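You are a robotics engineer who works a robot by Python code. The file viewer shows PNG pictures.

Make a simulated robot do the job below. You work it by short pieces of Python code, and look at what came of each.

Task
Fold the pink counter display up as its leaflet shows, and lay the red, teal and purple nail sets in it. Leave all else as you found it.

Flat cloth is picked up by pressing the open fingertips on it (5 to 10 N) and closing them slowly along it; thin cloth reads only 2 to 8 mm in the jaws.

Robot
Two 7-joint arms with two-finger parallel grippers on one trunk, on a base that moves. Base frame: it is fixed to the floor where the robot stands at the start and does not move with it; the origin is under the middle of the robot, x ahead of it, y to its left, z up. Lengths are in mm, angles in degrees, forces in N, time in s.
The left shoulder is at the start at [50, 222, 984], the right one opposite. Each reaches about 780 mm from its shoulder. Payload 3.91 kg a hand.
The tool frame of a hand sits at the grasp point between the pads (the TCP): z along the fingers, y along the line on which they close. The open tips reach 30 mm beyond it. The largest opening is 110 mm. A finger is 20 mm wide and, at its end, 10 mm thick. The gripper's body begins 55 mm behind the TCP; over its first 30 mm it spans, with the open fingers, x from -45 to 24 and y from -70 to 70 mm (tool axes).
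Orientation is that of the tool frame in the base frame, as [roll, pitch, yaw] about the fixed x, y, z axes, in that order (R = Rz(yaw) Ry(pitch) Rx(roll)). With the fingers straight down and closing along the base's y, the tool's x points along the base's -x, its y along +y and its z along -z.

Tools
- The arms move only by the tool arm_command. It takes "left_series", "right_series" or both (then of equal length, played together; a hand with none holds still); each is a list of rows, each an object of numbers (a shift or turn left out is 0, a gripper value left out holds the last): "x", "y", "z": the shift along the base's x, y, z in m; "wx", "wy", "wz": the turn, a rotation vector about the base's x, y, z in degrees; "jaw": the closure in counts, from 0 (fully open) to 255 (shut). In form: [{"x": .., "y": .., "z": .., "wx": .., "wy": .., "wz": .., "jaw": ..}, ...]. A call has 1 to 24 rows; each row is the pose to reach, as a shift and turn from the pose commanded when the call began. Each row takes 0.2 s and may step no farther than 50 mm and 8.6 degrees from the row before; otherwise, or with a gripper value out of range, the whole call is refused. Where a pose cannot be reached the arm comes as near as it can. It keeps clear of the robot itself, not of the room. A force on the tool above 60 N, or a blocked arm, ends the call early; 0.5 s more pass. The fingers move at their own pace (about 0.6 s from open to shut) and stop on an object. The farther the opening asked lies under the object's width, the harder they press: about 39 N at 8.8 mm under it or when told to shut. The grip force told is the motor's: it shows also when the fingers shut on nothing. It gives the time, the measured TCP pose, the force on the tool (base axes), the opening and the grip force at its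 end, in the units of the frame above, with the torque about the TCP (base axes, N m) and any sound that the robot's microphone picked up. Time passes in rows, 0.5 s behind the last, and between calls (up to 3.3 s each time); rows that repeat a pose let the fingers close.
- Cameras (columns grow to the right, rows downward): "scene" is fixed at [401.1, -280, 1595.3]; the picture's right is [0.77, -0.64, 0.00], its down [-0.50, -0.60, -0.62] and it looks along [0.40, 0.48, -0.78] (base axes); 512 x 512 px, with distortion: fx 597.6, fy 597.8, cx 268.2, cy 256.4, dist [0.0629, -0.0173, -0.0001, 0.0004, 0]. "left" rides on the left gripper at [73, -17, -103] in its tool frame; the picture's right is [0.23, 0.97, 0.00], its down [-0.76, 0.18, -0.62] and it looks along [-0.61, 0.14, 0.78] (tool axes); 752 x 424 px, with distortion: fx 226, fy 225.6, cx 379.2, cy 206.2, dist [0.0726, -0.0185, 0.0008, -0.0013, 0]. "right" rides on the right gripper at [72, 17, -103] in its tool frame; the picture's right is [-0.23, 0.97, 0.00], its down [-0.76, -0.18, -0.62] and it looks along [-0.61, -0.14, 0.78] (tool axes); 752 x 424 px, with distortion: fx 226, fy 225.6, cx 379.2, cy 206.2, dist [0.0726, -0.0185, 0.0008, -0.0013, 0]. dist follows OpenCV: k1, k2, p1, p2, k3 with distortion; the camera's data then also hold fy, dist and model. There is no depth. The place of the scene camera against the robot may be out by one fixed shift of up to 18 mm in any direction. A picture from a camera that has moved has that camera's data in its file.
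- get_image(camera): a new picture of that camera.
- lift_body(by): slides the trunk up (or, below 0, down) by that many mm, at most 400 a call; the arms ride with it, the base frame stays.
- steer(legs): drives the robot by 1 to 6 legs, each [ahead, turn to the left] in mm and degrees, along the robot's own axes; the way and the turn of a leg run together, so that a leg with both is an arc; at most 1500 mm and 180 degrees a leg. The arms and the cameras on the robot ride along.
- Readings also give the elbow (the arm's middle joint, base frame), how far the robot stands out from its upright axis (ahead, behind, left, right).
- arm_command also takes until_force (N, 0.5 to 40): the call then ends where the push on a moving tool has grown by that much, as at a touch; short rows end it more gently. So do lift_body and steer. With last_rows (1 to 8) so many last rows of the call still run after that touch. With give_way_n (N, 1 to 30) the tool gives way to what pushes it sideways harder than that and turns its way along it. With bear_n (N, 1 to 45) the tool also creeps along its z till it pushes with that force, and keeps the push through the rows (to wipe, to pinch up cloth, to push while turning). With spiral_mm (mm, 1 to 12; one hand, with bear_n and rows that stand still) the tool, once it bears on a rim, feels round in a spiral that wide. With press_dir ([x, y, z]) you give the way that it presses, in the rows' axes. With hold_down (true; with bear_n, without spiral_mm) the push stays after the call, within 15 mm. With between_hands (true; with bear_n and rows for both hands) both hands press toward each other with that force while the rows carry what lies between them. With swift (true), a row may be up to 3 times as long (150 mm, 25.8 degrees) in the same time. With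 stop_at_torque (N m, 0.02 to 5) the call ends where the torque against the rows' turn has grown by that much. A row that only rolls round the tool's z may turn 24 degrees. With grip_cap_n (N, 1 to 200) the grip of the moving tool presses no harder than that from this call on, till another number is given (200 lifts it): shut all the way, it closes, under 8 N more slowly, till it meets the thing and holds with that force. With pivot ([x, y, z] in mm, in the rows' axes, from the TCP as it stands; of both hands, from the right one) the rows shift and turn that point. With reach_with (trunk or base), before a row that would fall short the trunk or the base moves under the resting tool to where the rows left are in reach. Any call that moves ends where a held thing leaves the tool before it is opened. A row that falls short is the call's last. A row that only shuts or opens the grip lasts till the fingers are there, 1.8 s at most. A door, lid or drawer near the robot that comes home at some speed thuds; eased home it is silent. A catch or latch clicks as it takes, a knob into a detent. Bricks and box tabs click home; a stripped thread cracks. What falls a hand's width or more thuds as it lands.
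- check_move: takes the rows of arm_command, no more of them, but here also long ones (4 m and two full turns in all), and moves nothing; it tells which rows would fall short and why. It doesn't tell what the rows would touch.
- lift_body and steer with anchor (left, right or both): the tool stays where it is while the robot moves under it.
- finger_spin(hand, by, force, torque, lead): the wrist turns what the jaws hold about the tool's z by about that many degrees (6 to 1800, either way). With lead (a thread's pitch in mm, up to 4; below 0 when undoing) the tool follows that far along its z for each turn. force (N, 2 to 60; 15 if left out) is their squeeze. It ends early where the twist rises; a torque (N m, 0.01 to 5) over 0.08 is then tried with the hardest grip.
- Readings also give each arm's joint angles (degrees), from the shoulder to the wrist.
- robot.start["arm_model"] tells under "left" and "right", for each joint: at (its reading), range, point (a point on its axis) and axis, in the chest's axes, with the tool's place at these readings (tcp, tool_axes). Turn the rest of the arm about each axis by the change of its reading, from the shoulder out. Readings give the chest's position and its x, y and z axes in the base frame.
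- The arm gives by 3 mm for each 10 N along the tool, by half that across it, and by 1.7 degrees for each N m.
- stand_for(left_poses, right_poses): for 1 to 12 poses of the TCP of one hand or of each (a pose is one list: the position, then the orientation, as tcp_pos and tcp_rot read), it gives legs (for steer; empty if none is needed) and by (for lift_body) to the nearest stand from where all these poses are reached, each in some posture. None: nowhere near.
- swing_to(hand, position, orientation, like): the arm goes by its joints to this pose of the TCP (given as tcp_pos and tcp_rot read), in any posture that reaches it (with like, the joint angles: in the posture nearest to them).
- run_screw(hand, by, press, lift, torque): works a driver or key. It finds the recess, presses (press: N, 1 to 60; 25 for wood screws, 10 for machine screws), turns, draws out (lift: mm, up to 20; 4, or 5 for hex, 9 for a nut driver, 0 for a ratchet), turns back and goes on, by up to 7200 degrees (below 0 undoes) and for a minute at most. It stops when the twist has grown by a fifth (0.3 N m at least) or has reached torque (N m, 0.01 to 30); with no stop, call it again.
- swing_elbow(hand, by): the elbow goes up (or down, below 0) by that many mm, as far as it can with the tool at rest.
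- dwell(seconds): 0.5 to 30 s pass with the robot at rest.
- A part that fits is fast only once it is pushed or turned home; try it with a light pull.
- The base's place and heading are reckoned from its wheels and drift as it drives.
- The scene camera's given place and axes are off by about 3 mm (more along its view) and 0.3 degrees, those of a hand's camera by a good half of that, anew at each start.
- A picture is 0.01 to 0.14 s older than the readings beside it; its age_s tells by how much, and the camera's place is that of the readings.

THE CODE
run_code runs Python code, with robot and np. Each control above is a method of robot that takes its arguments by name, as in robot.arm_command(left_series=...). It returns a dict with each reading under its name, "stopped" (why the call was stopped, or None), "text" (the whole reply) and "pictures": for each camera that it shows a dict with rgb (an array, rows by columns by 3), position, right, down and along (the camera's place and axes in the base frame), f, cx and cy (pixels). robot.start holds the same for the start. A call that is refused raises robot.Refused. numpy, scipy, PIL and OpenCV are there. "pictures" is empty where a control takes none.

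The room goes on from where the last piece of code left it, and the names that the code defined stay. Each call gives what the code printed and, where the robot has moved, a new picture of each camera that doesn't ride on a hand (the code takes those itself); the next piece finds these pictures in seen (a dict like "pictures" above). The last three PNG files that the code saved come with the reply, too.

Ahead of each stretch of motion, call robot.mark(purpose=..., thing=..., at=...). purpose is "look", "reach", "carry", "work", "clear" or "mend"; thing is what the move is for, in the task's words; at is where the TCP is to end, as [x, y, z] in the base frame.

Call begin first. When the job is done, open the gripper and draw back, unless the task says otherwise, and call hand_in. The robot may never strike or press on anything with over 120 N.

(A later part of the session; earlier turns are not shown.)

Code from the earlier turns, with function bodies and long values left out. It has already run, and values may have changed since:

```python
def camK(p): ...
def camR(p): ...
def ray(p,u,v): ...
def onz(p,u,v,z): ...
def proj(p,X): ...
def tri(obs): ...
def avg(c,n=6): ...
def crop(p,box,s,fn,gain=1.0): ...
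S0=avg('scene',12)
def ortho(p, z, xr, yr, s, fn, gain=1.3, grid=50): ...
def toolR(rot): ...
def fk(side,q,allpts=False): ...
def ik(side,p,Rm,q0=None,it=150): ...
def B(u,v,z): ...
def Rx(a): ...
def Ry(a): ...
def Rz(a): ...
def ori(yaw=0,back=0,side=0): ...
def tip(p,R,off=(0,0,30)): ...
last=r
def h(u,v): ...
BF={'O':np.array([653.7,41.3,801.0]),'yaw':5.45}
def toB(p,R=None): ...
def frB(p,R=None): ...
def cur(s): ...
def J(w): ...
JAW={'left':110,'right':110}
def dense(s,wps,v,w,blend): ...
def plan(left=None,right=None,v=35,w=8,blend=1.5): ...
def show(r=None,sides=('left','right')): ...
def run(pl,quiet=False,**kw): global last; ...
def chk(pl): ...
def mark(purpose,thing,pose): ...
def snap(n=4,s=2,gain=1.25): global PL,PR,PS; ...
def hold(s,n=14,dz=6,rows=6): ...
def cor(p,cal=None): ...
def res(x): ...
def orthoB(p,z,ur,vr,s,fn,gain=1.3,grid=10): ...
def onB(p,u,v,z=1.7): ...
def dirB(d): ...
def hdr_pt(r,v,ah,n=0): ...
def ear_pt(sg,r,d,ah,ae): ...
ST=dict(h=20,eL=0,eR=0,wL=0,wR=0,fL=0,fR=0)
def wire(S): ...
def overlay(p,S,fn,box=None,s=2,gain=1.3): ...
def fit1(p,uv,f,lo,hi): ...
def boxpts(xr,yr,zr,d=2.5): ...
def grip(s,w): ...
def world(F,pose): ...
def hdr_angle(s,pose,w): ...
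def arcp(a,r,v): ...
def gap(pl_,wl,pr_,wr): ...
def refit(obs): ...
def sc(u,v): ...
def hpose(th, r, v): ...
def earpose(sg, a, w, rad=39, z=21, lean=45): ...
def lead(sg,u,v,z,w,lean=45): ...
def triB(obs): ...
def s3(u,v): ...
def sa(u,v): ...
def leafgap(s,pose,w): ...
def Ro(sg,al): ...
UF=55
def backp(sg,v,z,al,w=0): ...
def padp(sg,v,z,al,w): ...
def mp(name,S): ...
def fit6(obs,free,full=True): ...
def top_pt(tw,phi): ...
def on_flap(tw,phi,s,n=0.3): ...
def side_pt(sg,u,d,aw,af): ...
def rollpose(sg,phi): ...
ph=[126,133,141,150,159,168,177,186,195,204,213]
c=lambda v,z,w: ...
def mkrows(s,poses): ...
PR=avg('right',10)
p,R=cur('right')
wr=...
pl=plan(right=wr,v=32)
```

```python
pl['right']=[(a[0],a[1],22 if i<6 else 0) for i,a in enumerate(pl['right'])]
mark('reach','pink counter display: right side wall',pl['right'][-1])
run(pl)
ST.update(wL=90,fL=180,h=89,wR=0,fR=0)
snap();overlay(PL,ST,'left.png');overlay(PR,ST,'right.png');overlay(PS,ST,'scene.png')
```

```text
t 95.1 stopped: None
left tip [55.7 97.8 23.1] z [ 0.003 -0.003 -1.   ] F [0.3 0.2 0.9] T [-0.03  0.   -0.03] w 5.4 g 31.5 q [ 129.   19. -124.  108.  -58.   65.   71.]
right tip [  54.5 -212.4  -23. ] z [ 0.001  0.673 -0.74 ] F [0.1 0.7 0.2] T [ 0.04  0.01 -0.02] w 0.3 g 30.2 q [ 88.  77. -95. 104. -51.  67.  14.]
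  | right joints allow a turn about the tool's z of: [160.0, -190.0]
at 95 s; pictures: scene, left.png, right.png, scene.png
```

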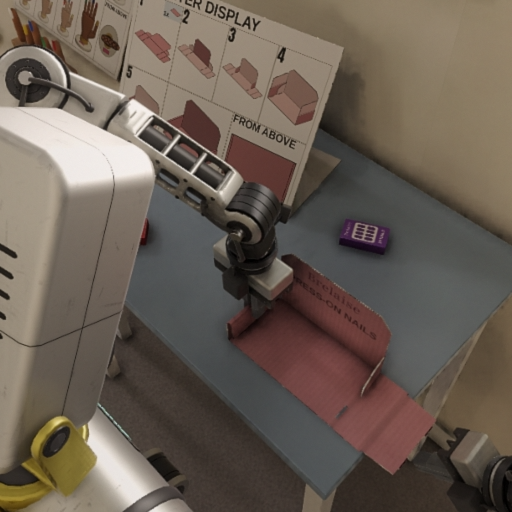

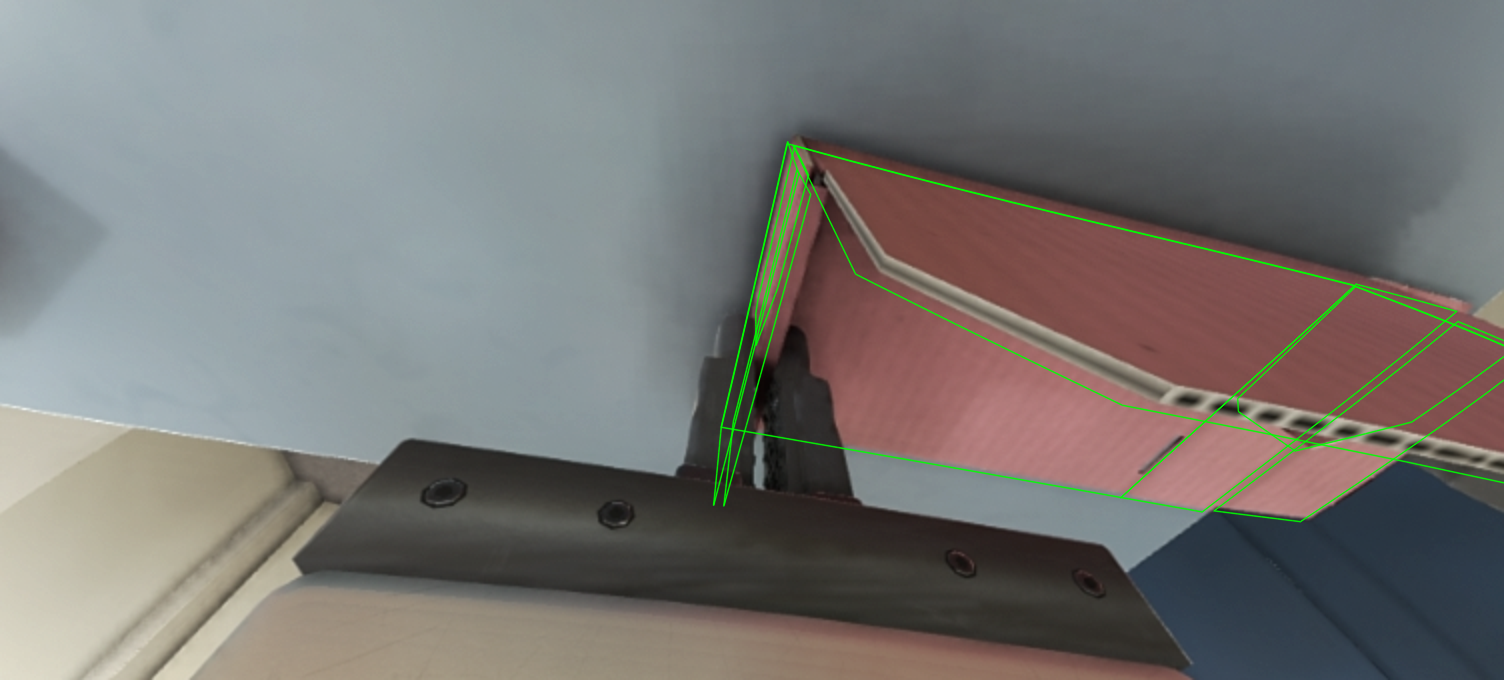

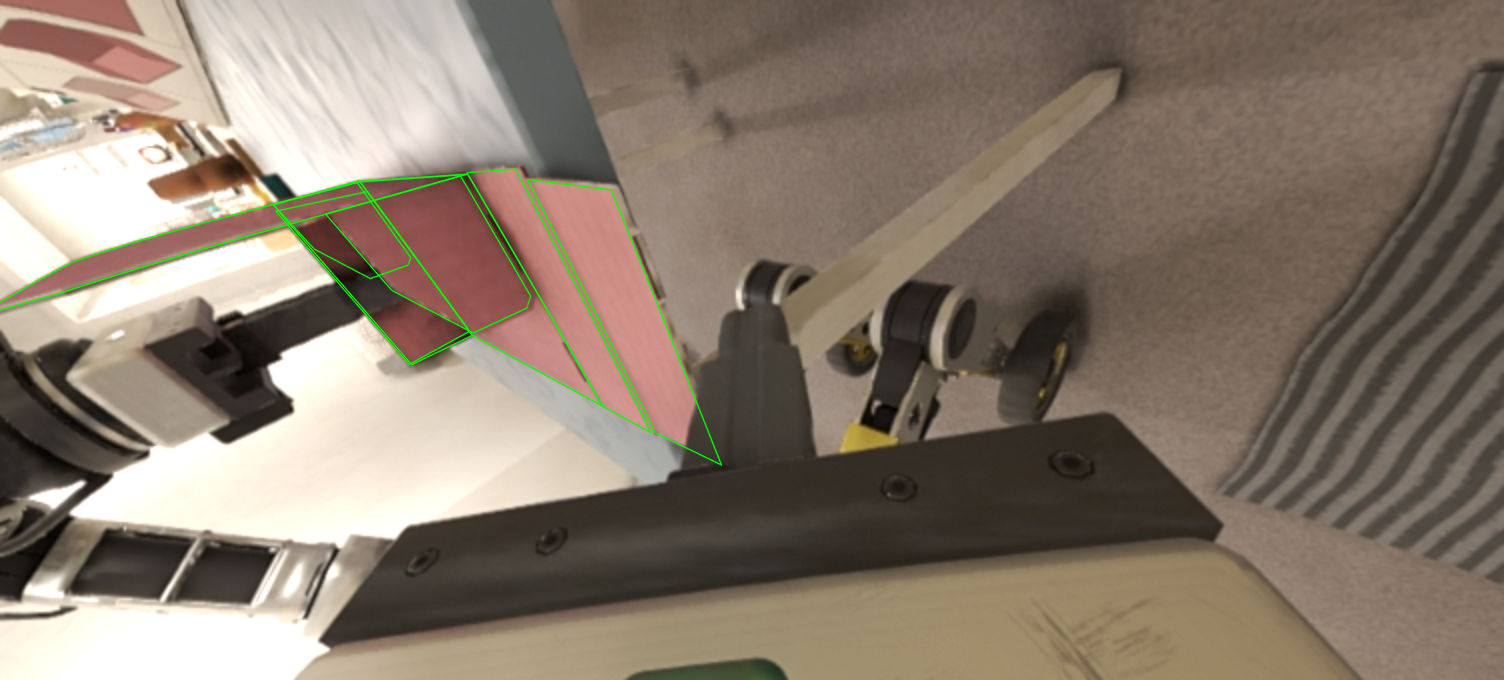

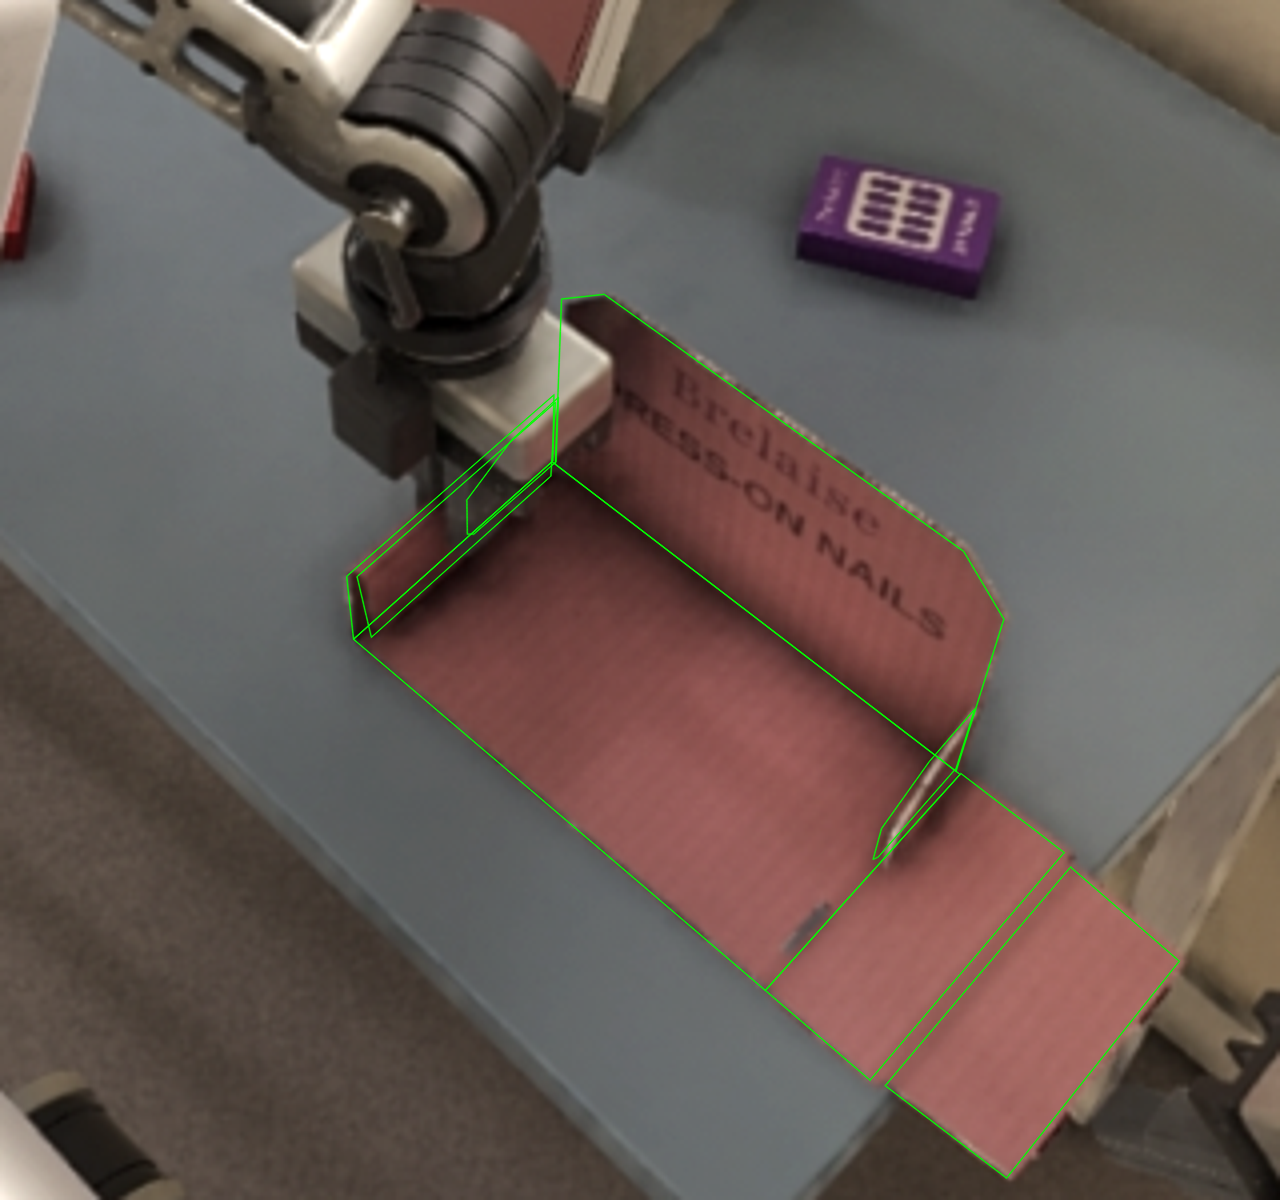

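```python
BF['O']=toB((0.8,-0.9,0))
wr=[backp(-1,189,-14,42)]
for tw,phi,al in ((1,2,42),(7,13,42),(13,25,42),(19,37,42),(25,50,42)):
    e=on_flap(tw,phi,45.8,0.8)-15*np.array([np.sin(np.radians(al)),np.cos(np.radians(al))]);wr.append(backp(-1,*e,al))
for tw,phi,s,al in ((33,63,28,42),(45,75,24,42),(58,86,21,40),(70,97,19,37),(82,110,19,33),(90,120,19,30)):
    wr.append(backp(-1,*on_flap(tw,phi,s),al))
pl=plan(right=wr,v=10,w=5);chk(pl);print(gap(cur('left'),6,wr[-1],0),gap(cur('left'),6,rollpose(-1,230),28))
mark('work','pink counter display: fold the right side wall up',wr[-1])
run(pl)
ST.update(wR=90,fR=30,eR=90)
snap();overlay(PL,ST,'left.png');overlay(PR,ST,'right.png');overlay(PS,ST,'scene.png')
```

```text
rows 19 every row is in reach
110.2 58.9
t 99.4 stopped: None
left tip [ 55.  100.4  22.6] z [ 0.003  0.002 -1.   ] F [-0.9  2.6 -0.5] T [ 0.08 -0.   -0.11] w 5.4 g 31.3 q [ 129.   19. -124.  108.  -58.   65.   71.]
right tip [ 54.7 -99.6  63.6] z [ 0.005  0.5   -0.866] F [ 0.1 -1.5  0. ] T [-0.02  0.03 -0.06] w 0.3 g 30.1 q [103.  60. -92. 114. -62.  72.  52.]
  | right joints allow a turn about the tool's z of: [140.0, -230.0]
at 99 s; pictures: scene, left.png, right.png, scene.png
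```

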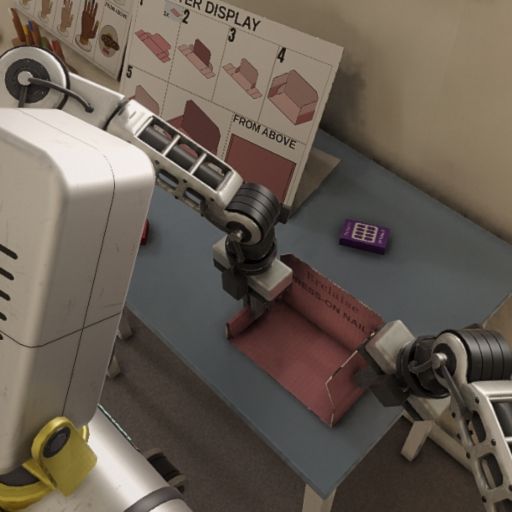

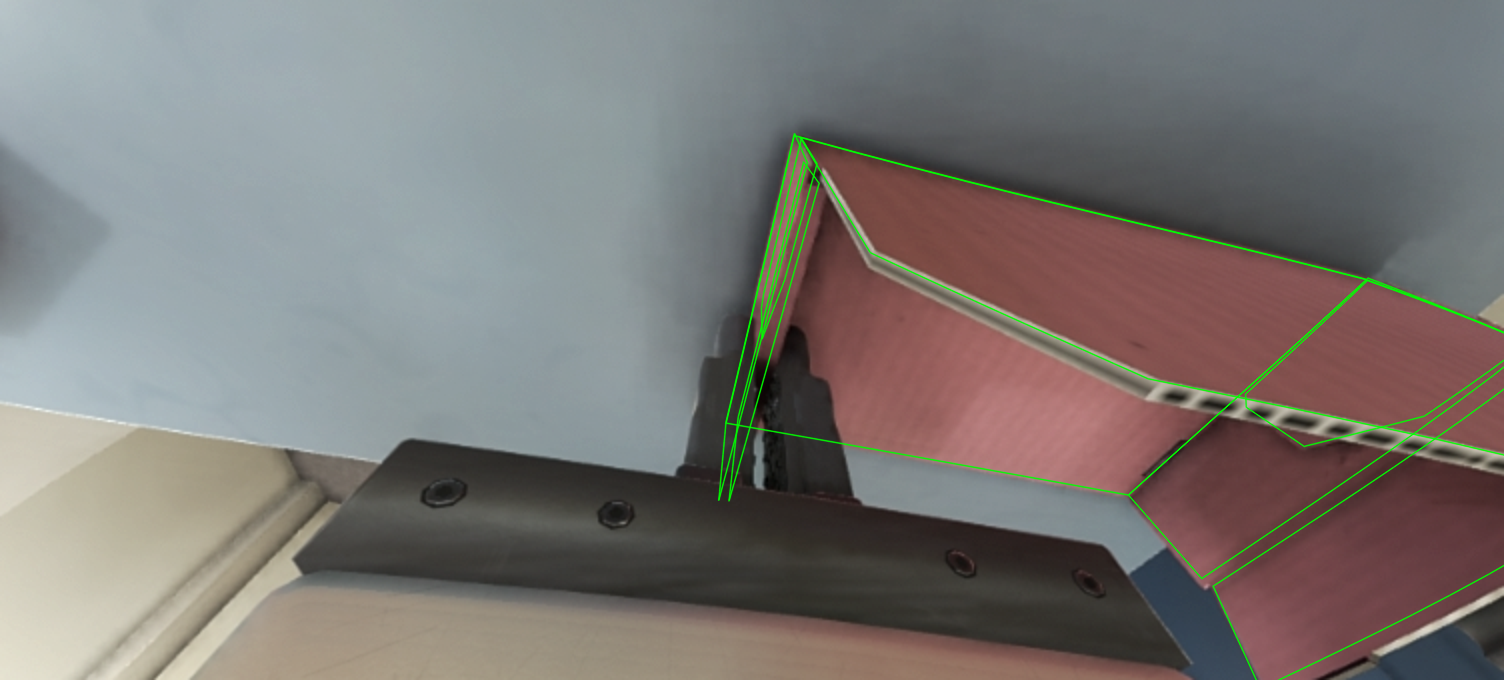

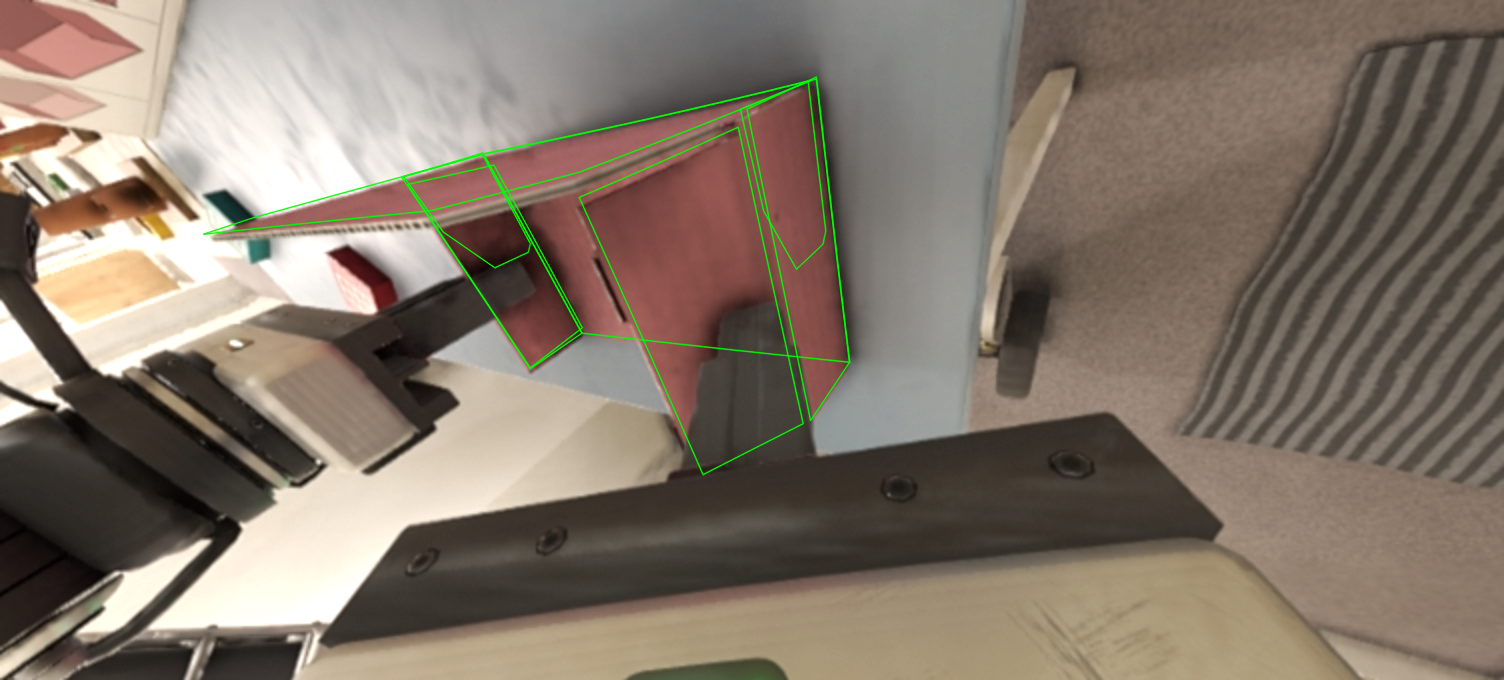

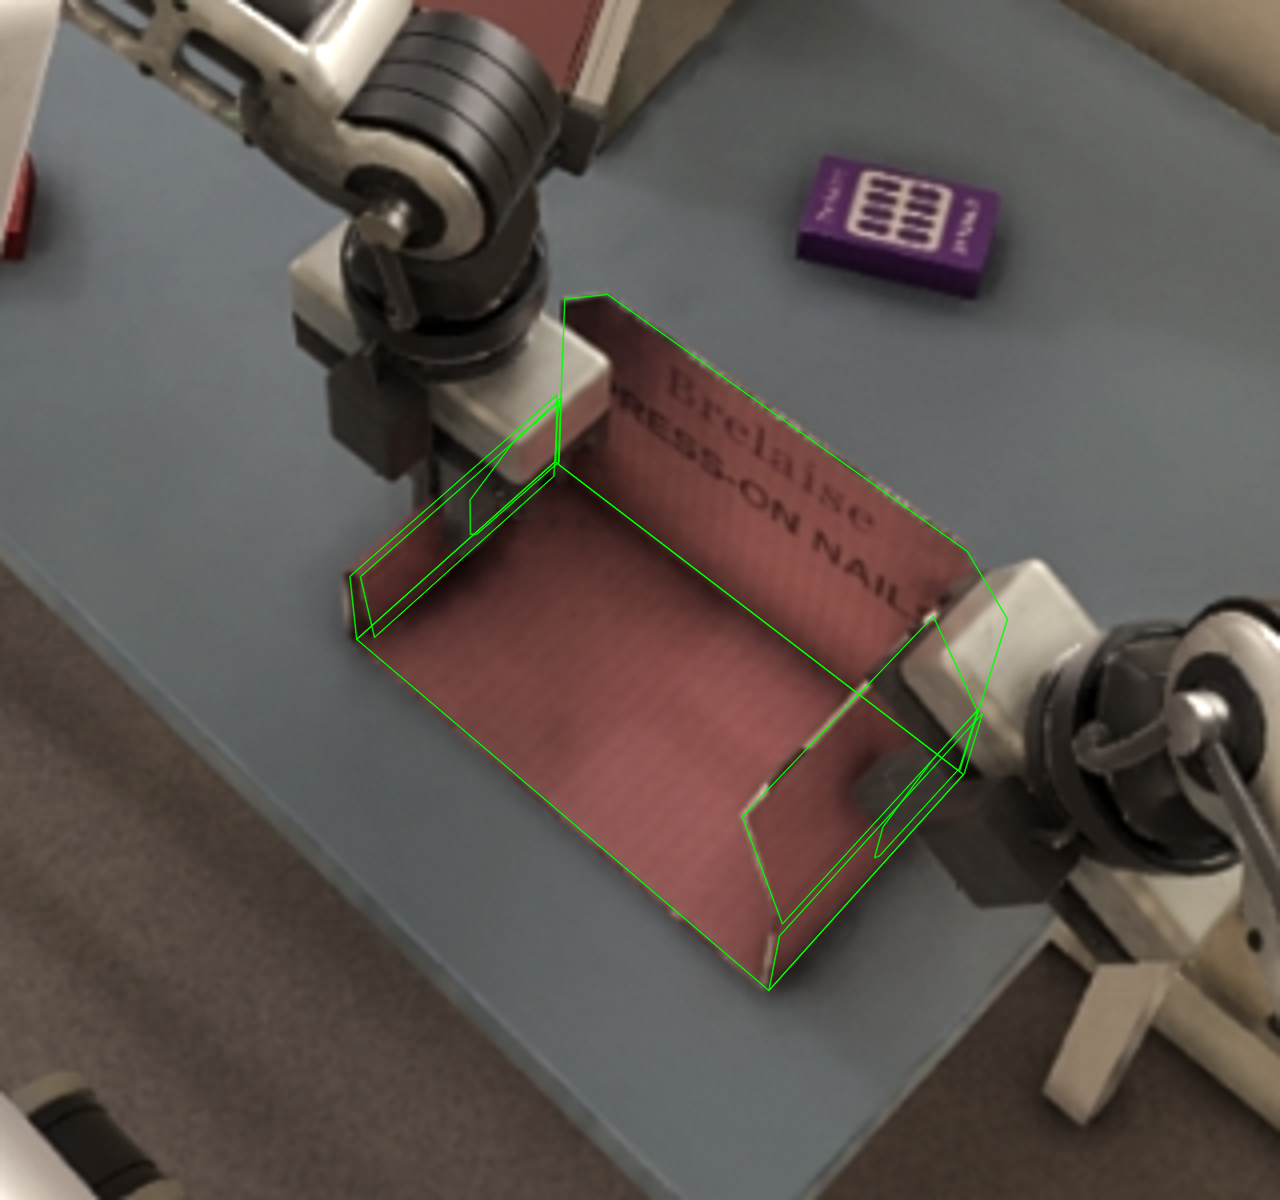

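```python
BF['O']=toB((0,0.5,0))
cr=lambda v,z,w,al=0:(*tip((UF,-v,z),Ro(-1,al)),w)
wr=[rollpose(-1,a) for a in ph];wr[0]=(*wr[0][:2],12.5)
wr+=[cr(88,26,29.5,5.5),cr(90,24,24.5)]
mark('work','pink counter display: roll the right flap over',wr[-1])
r=run({'right':wr})
ST.update(fR=142)
snap(2);overlay(PL,ST,'left.png');overlay(PR,ST,'right.png');overlay(PS,ST,'scene.png')
```

```text
t 102.3 stopped: None
left tip [ 55.1 100.3  22.6] z [ 0.003  0.003 -1.   ] F [0.1 2.4 0.1] T [0.09 0.01 0.  ] w 5.4 g 32.2 q [ 129.   19. -124.  108.  -58.   65.   72.]
right tip [ 55.6 -87.6  23.9] z [ 0.003 -0.005 -1.   ] F [-0.8 -2.   4.1] T [-0.09  0.04 -0.03] w 24.4 g 2.4 q [ 109.   38. -100.  112.  -76.   86.   70.]
  | right joints allow a turn about the tool's z of: [120.0, -240.0]
at 102 s; pictures: scene, left.png, right.png, scene.png
```

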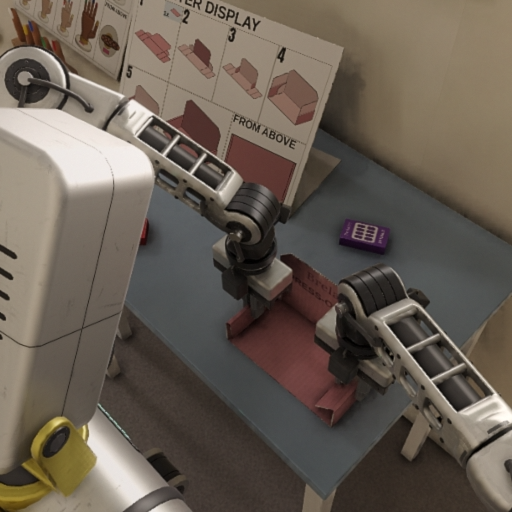

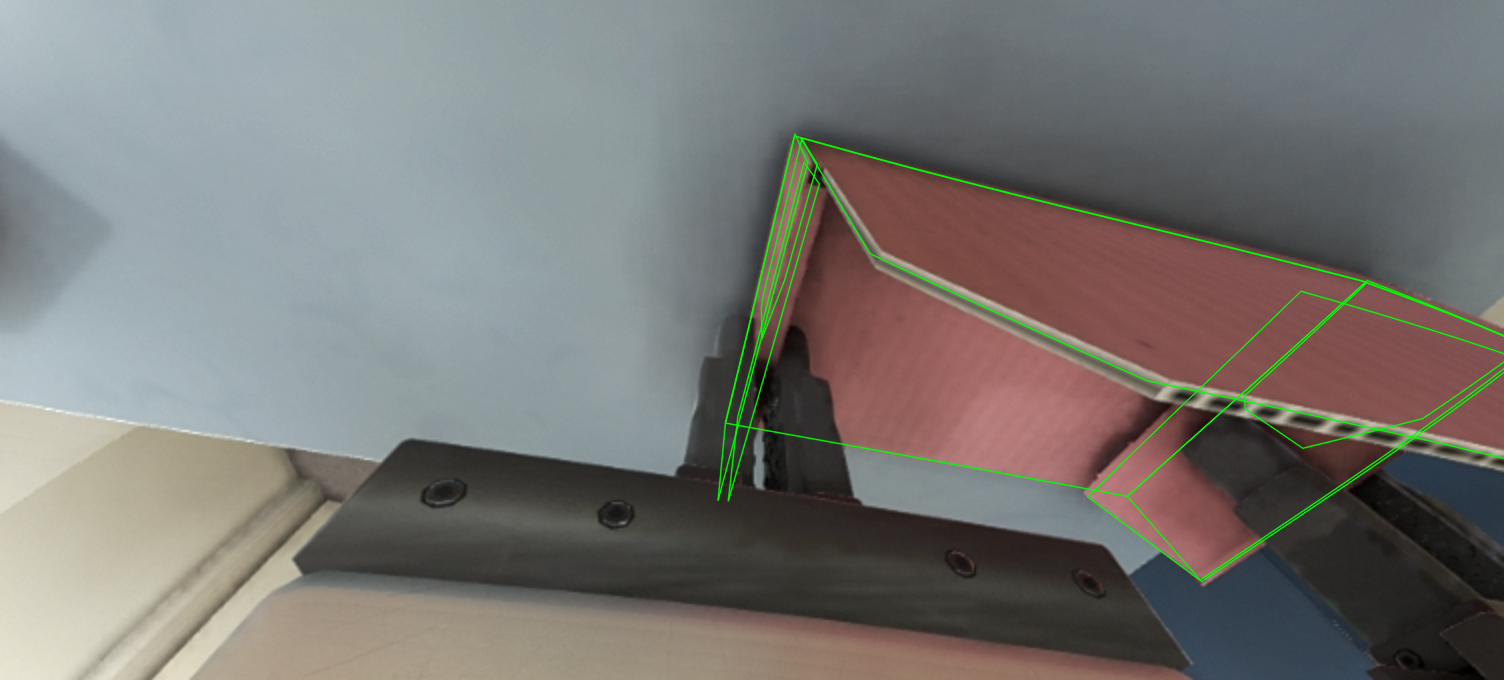

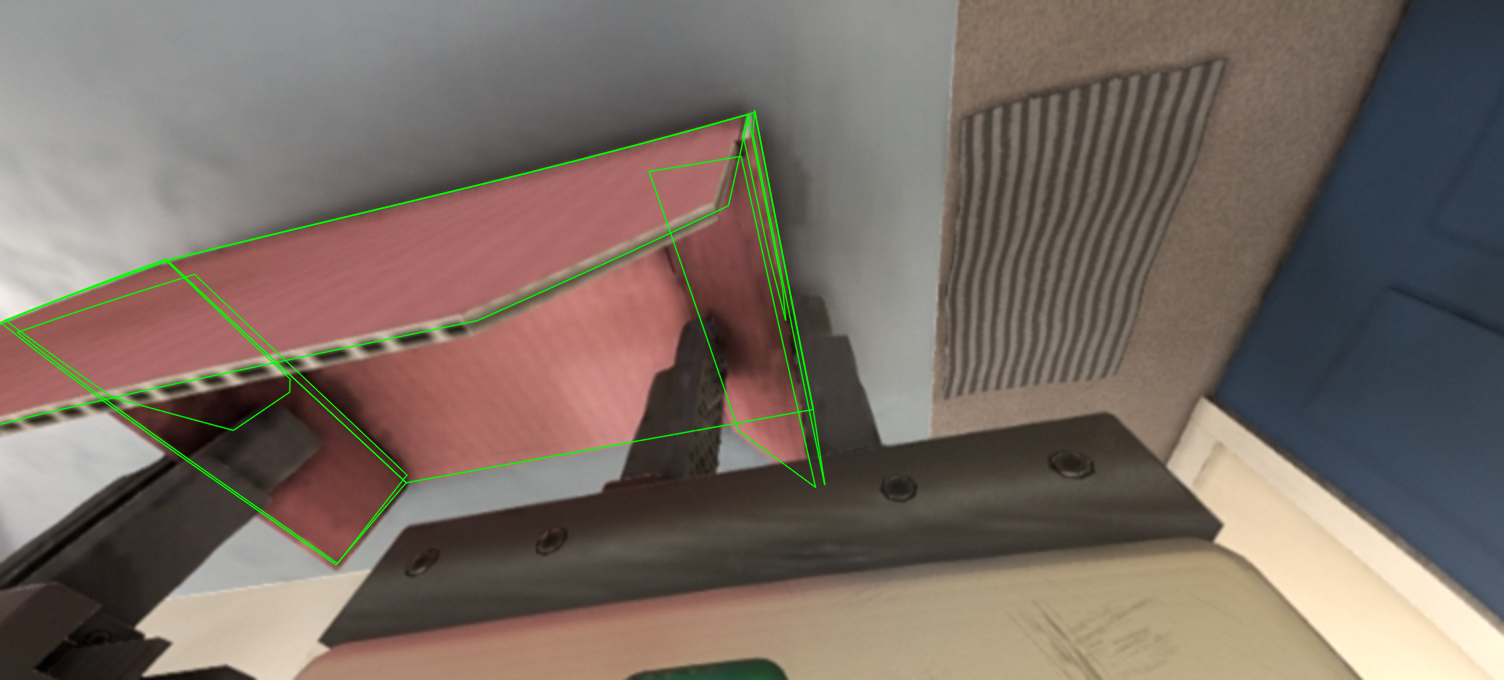

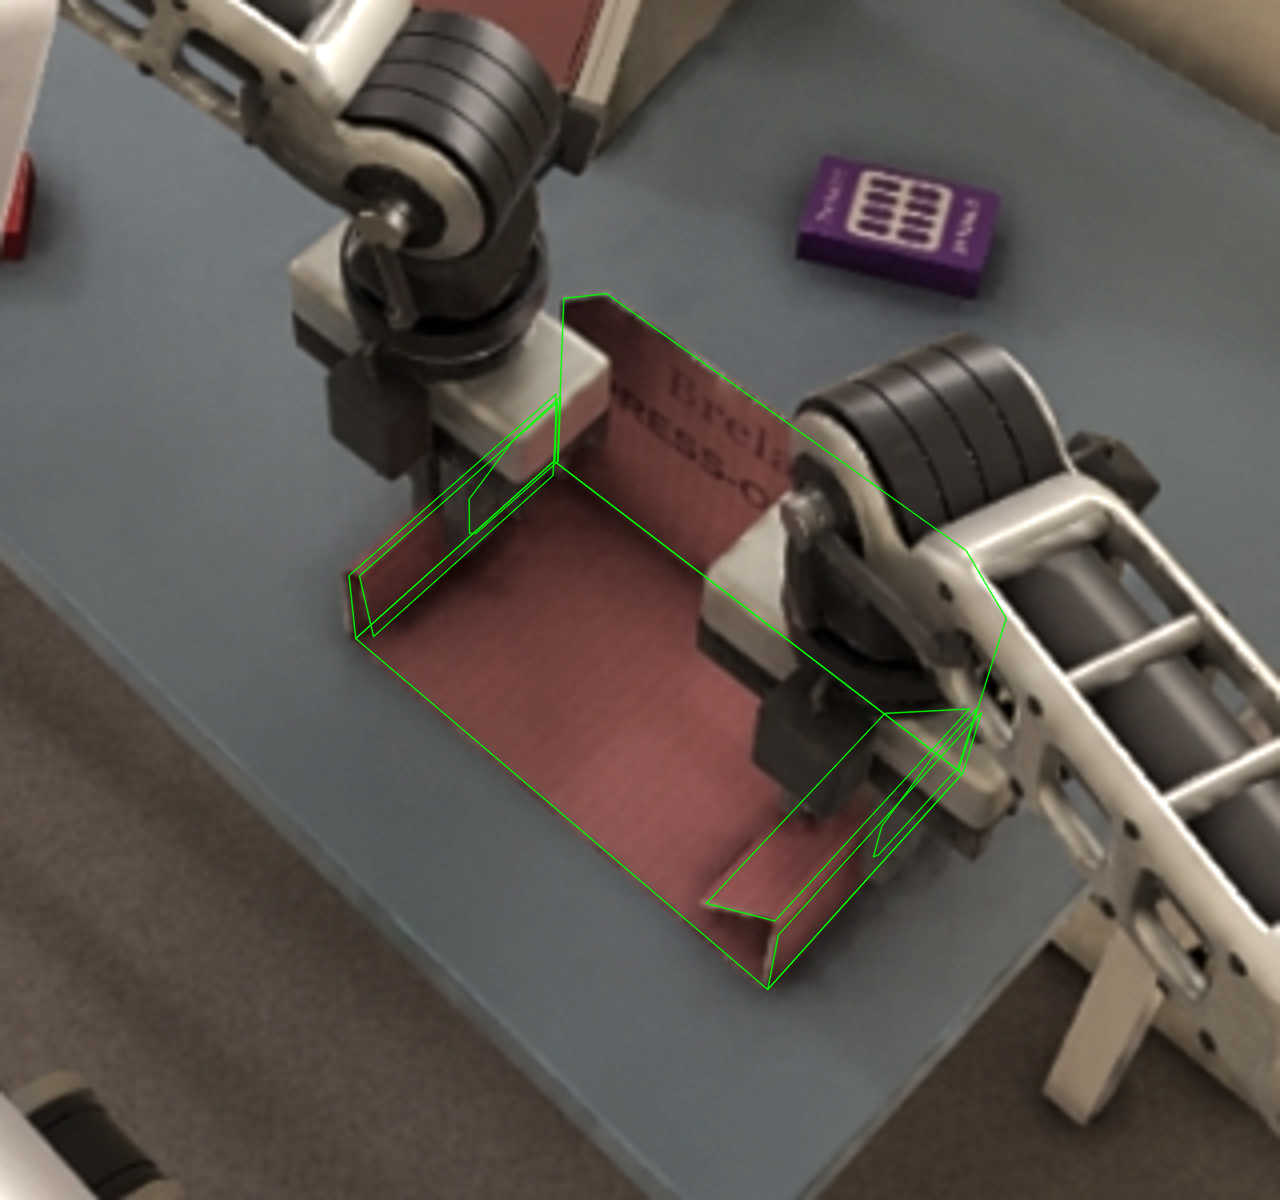

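```python
wr=[cr(90.5,25.5,21),cr(93,26,17.5),cr(95,26.3,14),cr(97,26.5,10.5),cr(98.2,26.7,7),cr(98.5,26.7,0),cr(98.5,26.7,0)]
mark('work','pink counter display: press the right flap home',wr[-1])
r=run({'right':wr},grip_cap_n=25)
ST.update(fR=180)
snap(3);crop(PR,(280,40,440,200),8,'right.png',1.6);crop(PL,(530,170,720,310),7,'left.png',2.0);crop(PS,(290,330,400,440),10,'scene.png',1.7)
```

```text
t 104.1 stopped: None
left tip [53.8 96.8 22.5] z [ 0.007 -0.012 -1.   ] F [-0.7 -3.7  0.5] T [-0.17  0.01 -0.08] w 5.4 g 32.0 q [ 129.   19. -123.  108.  -58.   64.   71.]
right tip [ 55.1 -98.1  27.5] z [-0.005  0.016 -1.   ] F [0.4 3.3 0.9] T [ 0.31  0.03 -0.08] w 11.8 g 20.9 q [ 110.   41. -101.  112.  -75.   86.   68.]
  | right joints allow a turn about the tool's z of: [120.0, -240.0]
at 104 s; pictures: scene, right.png, left.png, scene.png
```

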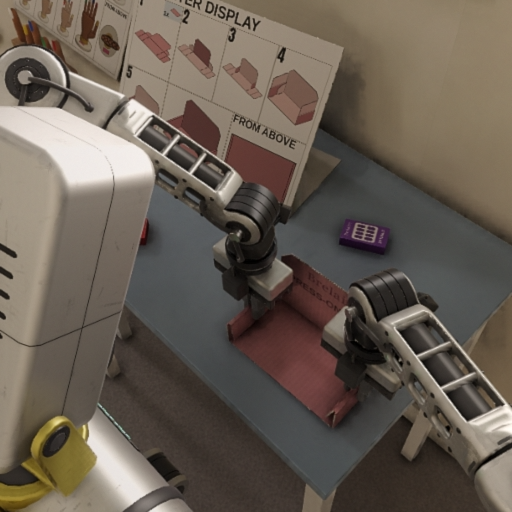

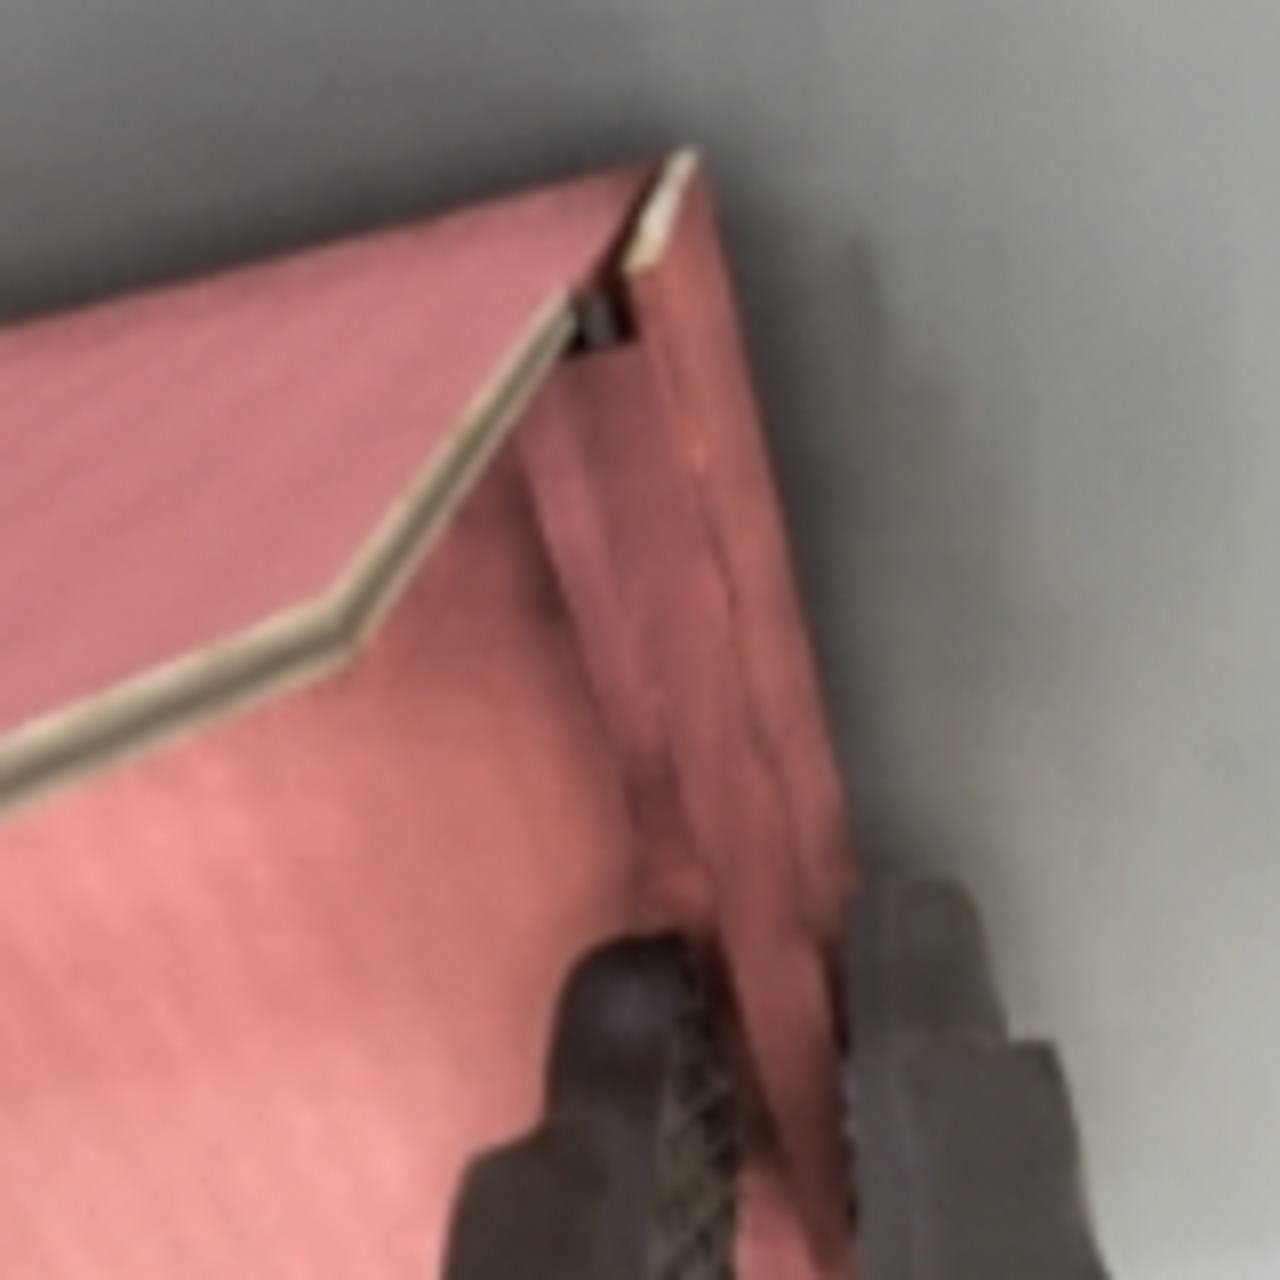

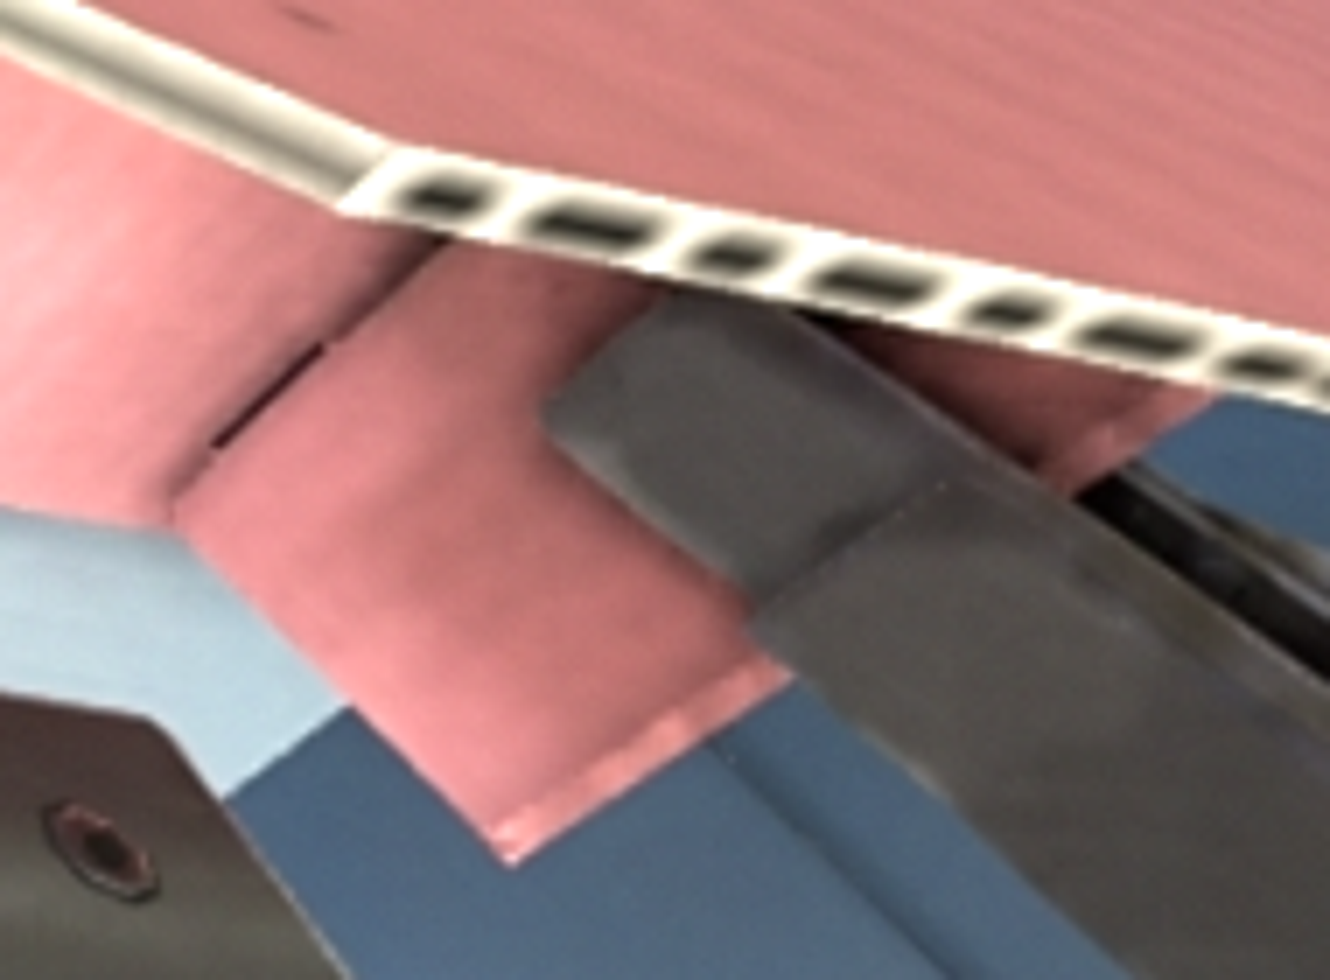

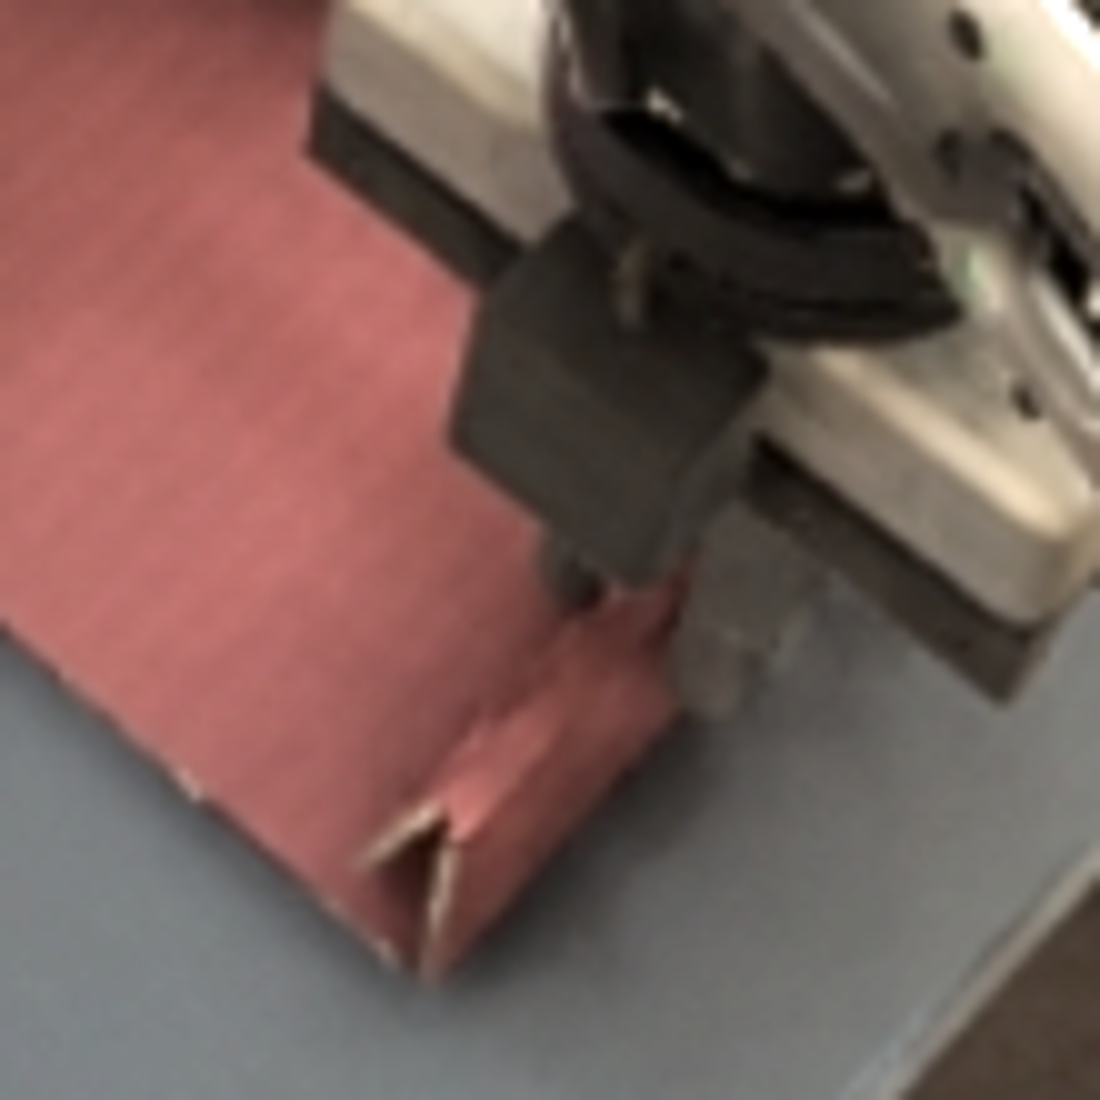

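```python
p,R=cur('right');H=np.array([55,-100.8,0.9])
def about(p,R,a): return H+Rx(a)@(p-H),Rx(a)@R
wr=[(*about(p,R,a),0) for a in (3,6.5,10,13,13)]
mark('work','pink counter display: press the right flap home',wr[-1])
r=run({'right':wr});pR1,RR1=p,R
snap(3);crop(PR,(280,40,440,200),8,'right.png',1.6);crop(PL,(530,170,720,310),7,'left.png',2.0);crop(PS,(290,330,400,440),10,'scene.png',1.7)
```

```text
t 105.6 stopped: None
left tip [53.8 93.1 22.4] z [ 0.007 -0.011 -1.   ] F [ -1.5 -13.    0.7] T [ 0.04  0.02 -0.03] w 5.4 g 31.9 q [ 129.   19. -123.  107.  -58.   64.   72.]
right tip [  54.2 -101.8   26.5] z [-0.002  0.227 -0.974] F [ 0.2 12.5 -1.9] T [-0.3   0.02 -0.12] w 9.9 g 25.5 q [106.  50. -98. 115. -73.  78.  62.]
  | right joints allow a turn about the tool's z of: [110.0, -230.0]
at 106 s; pictures: scene, right.png, left.png, scene.png
```

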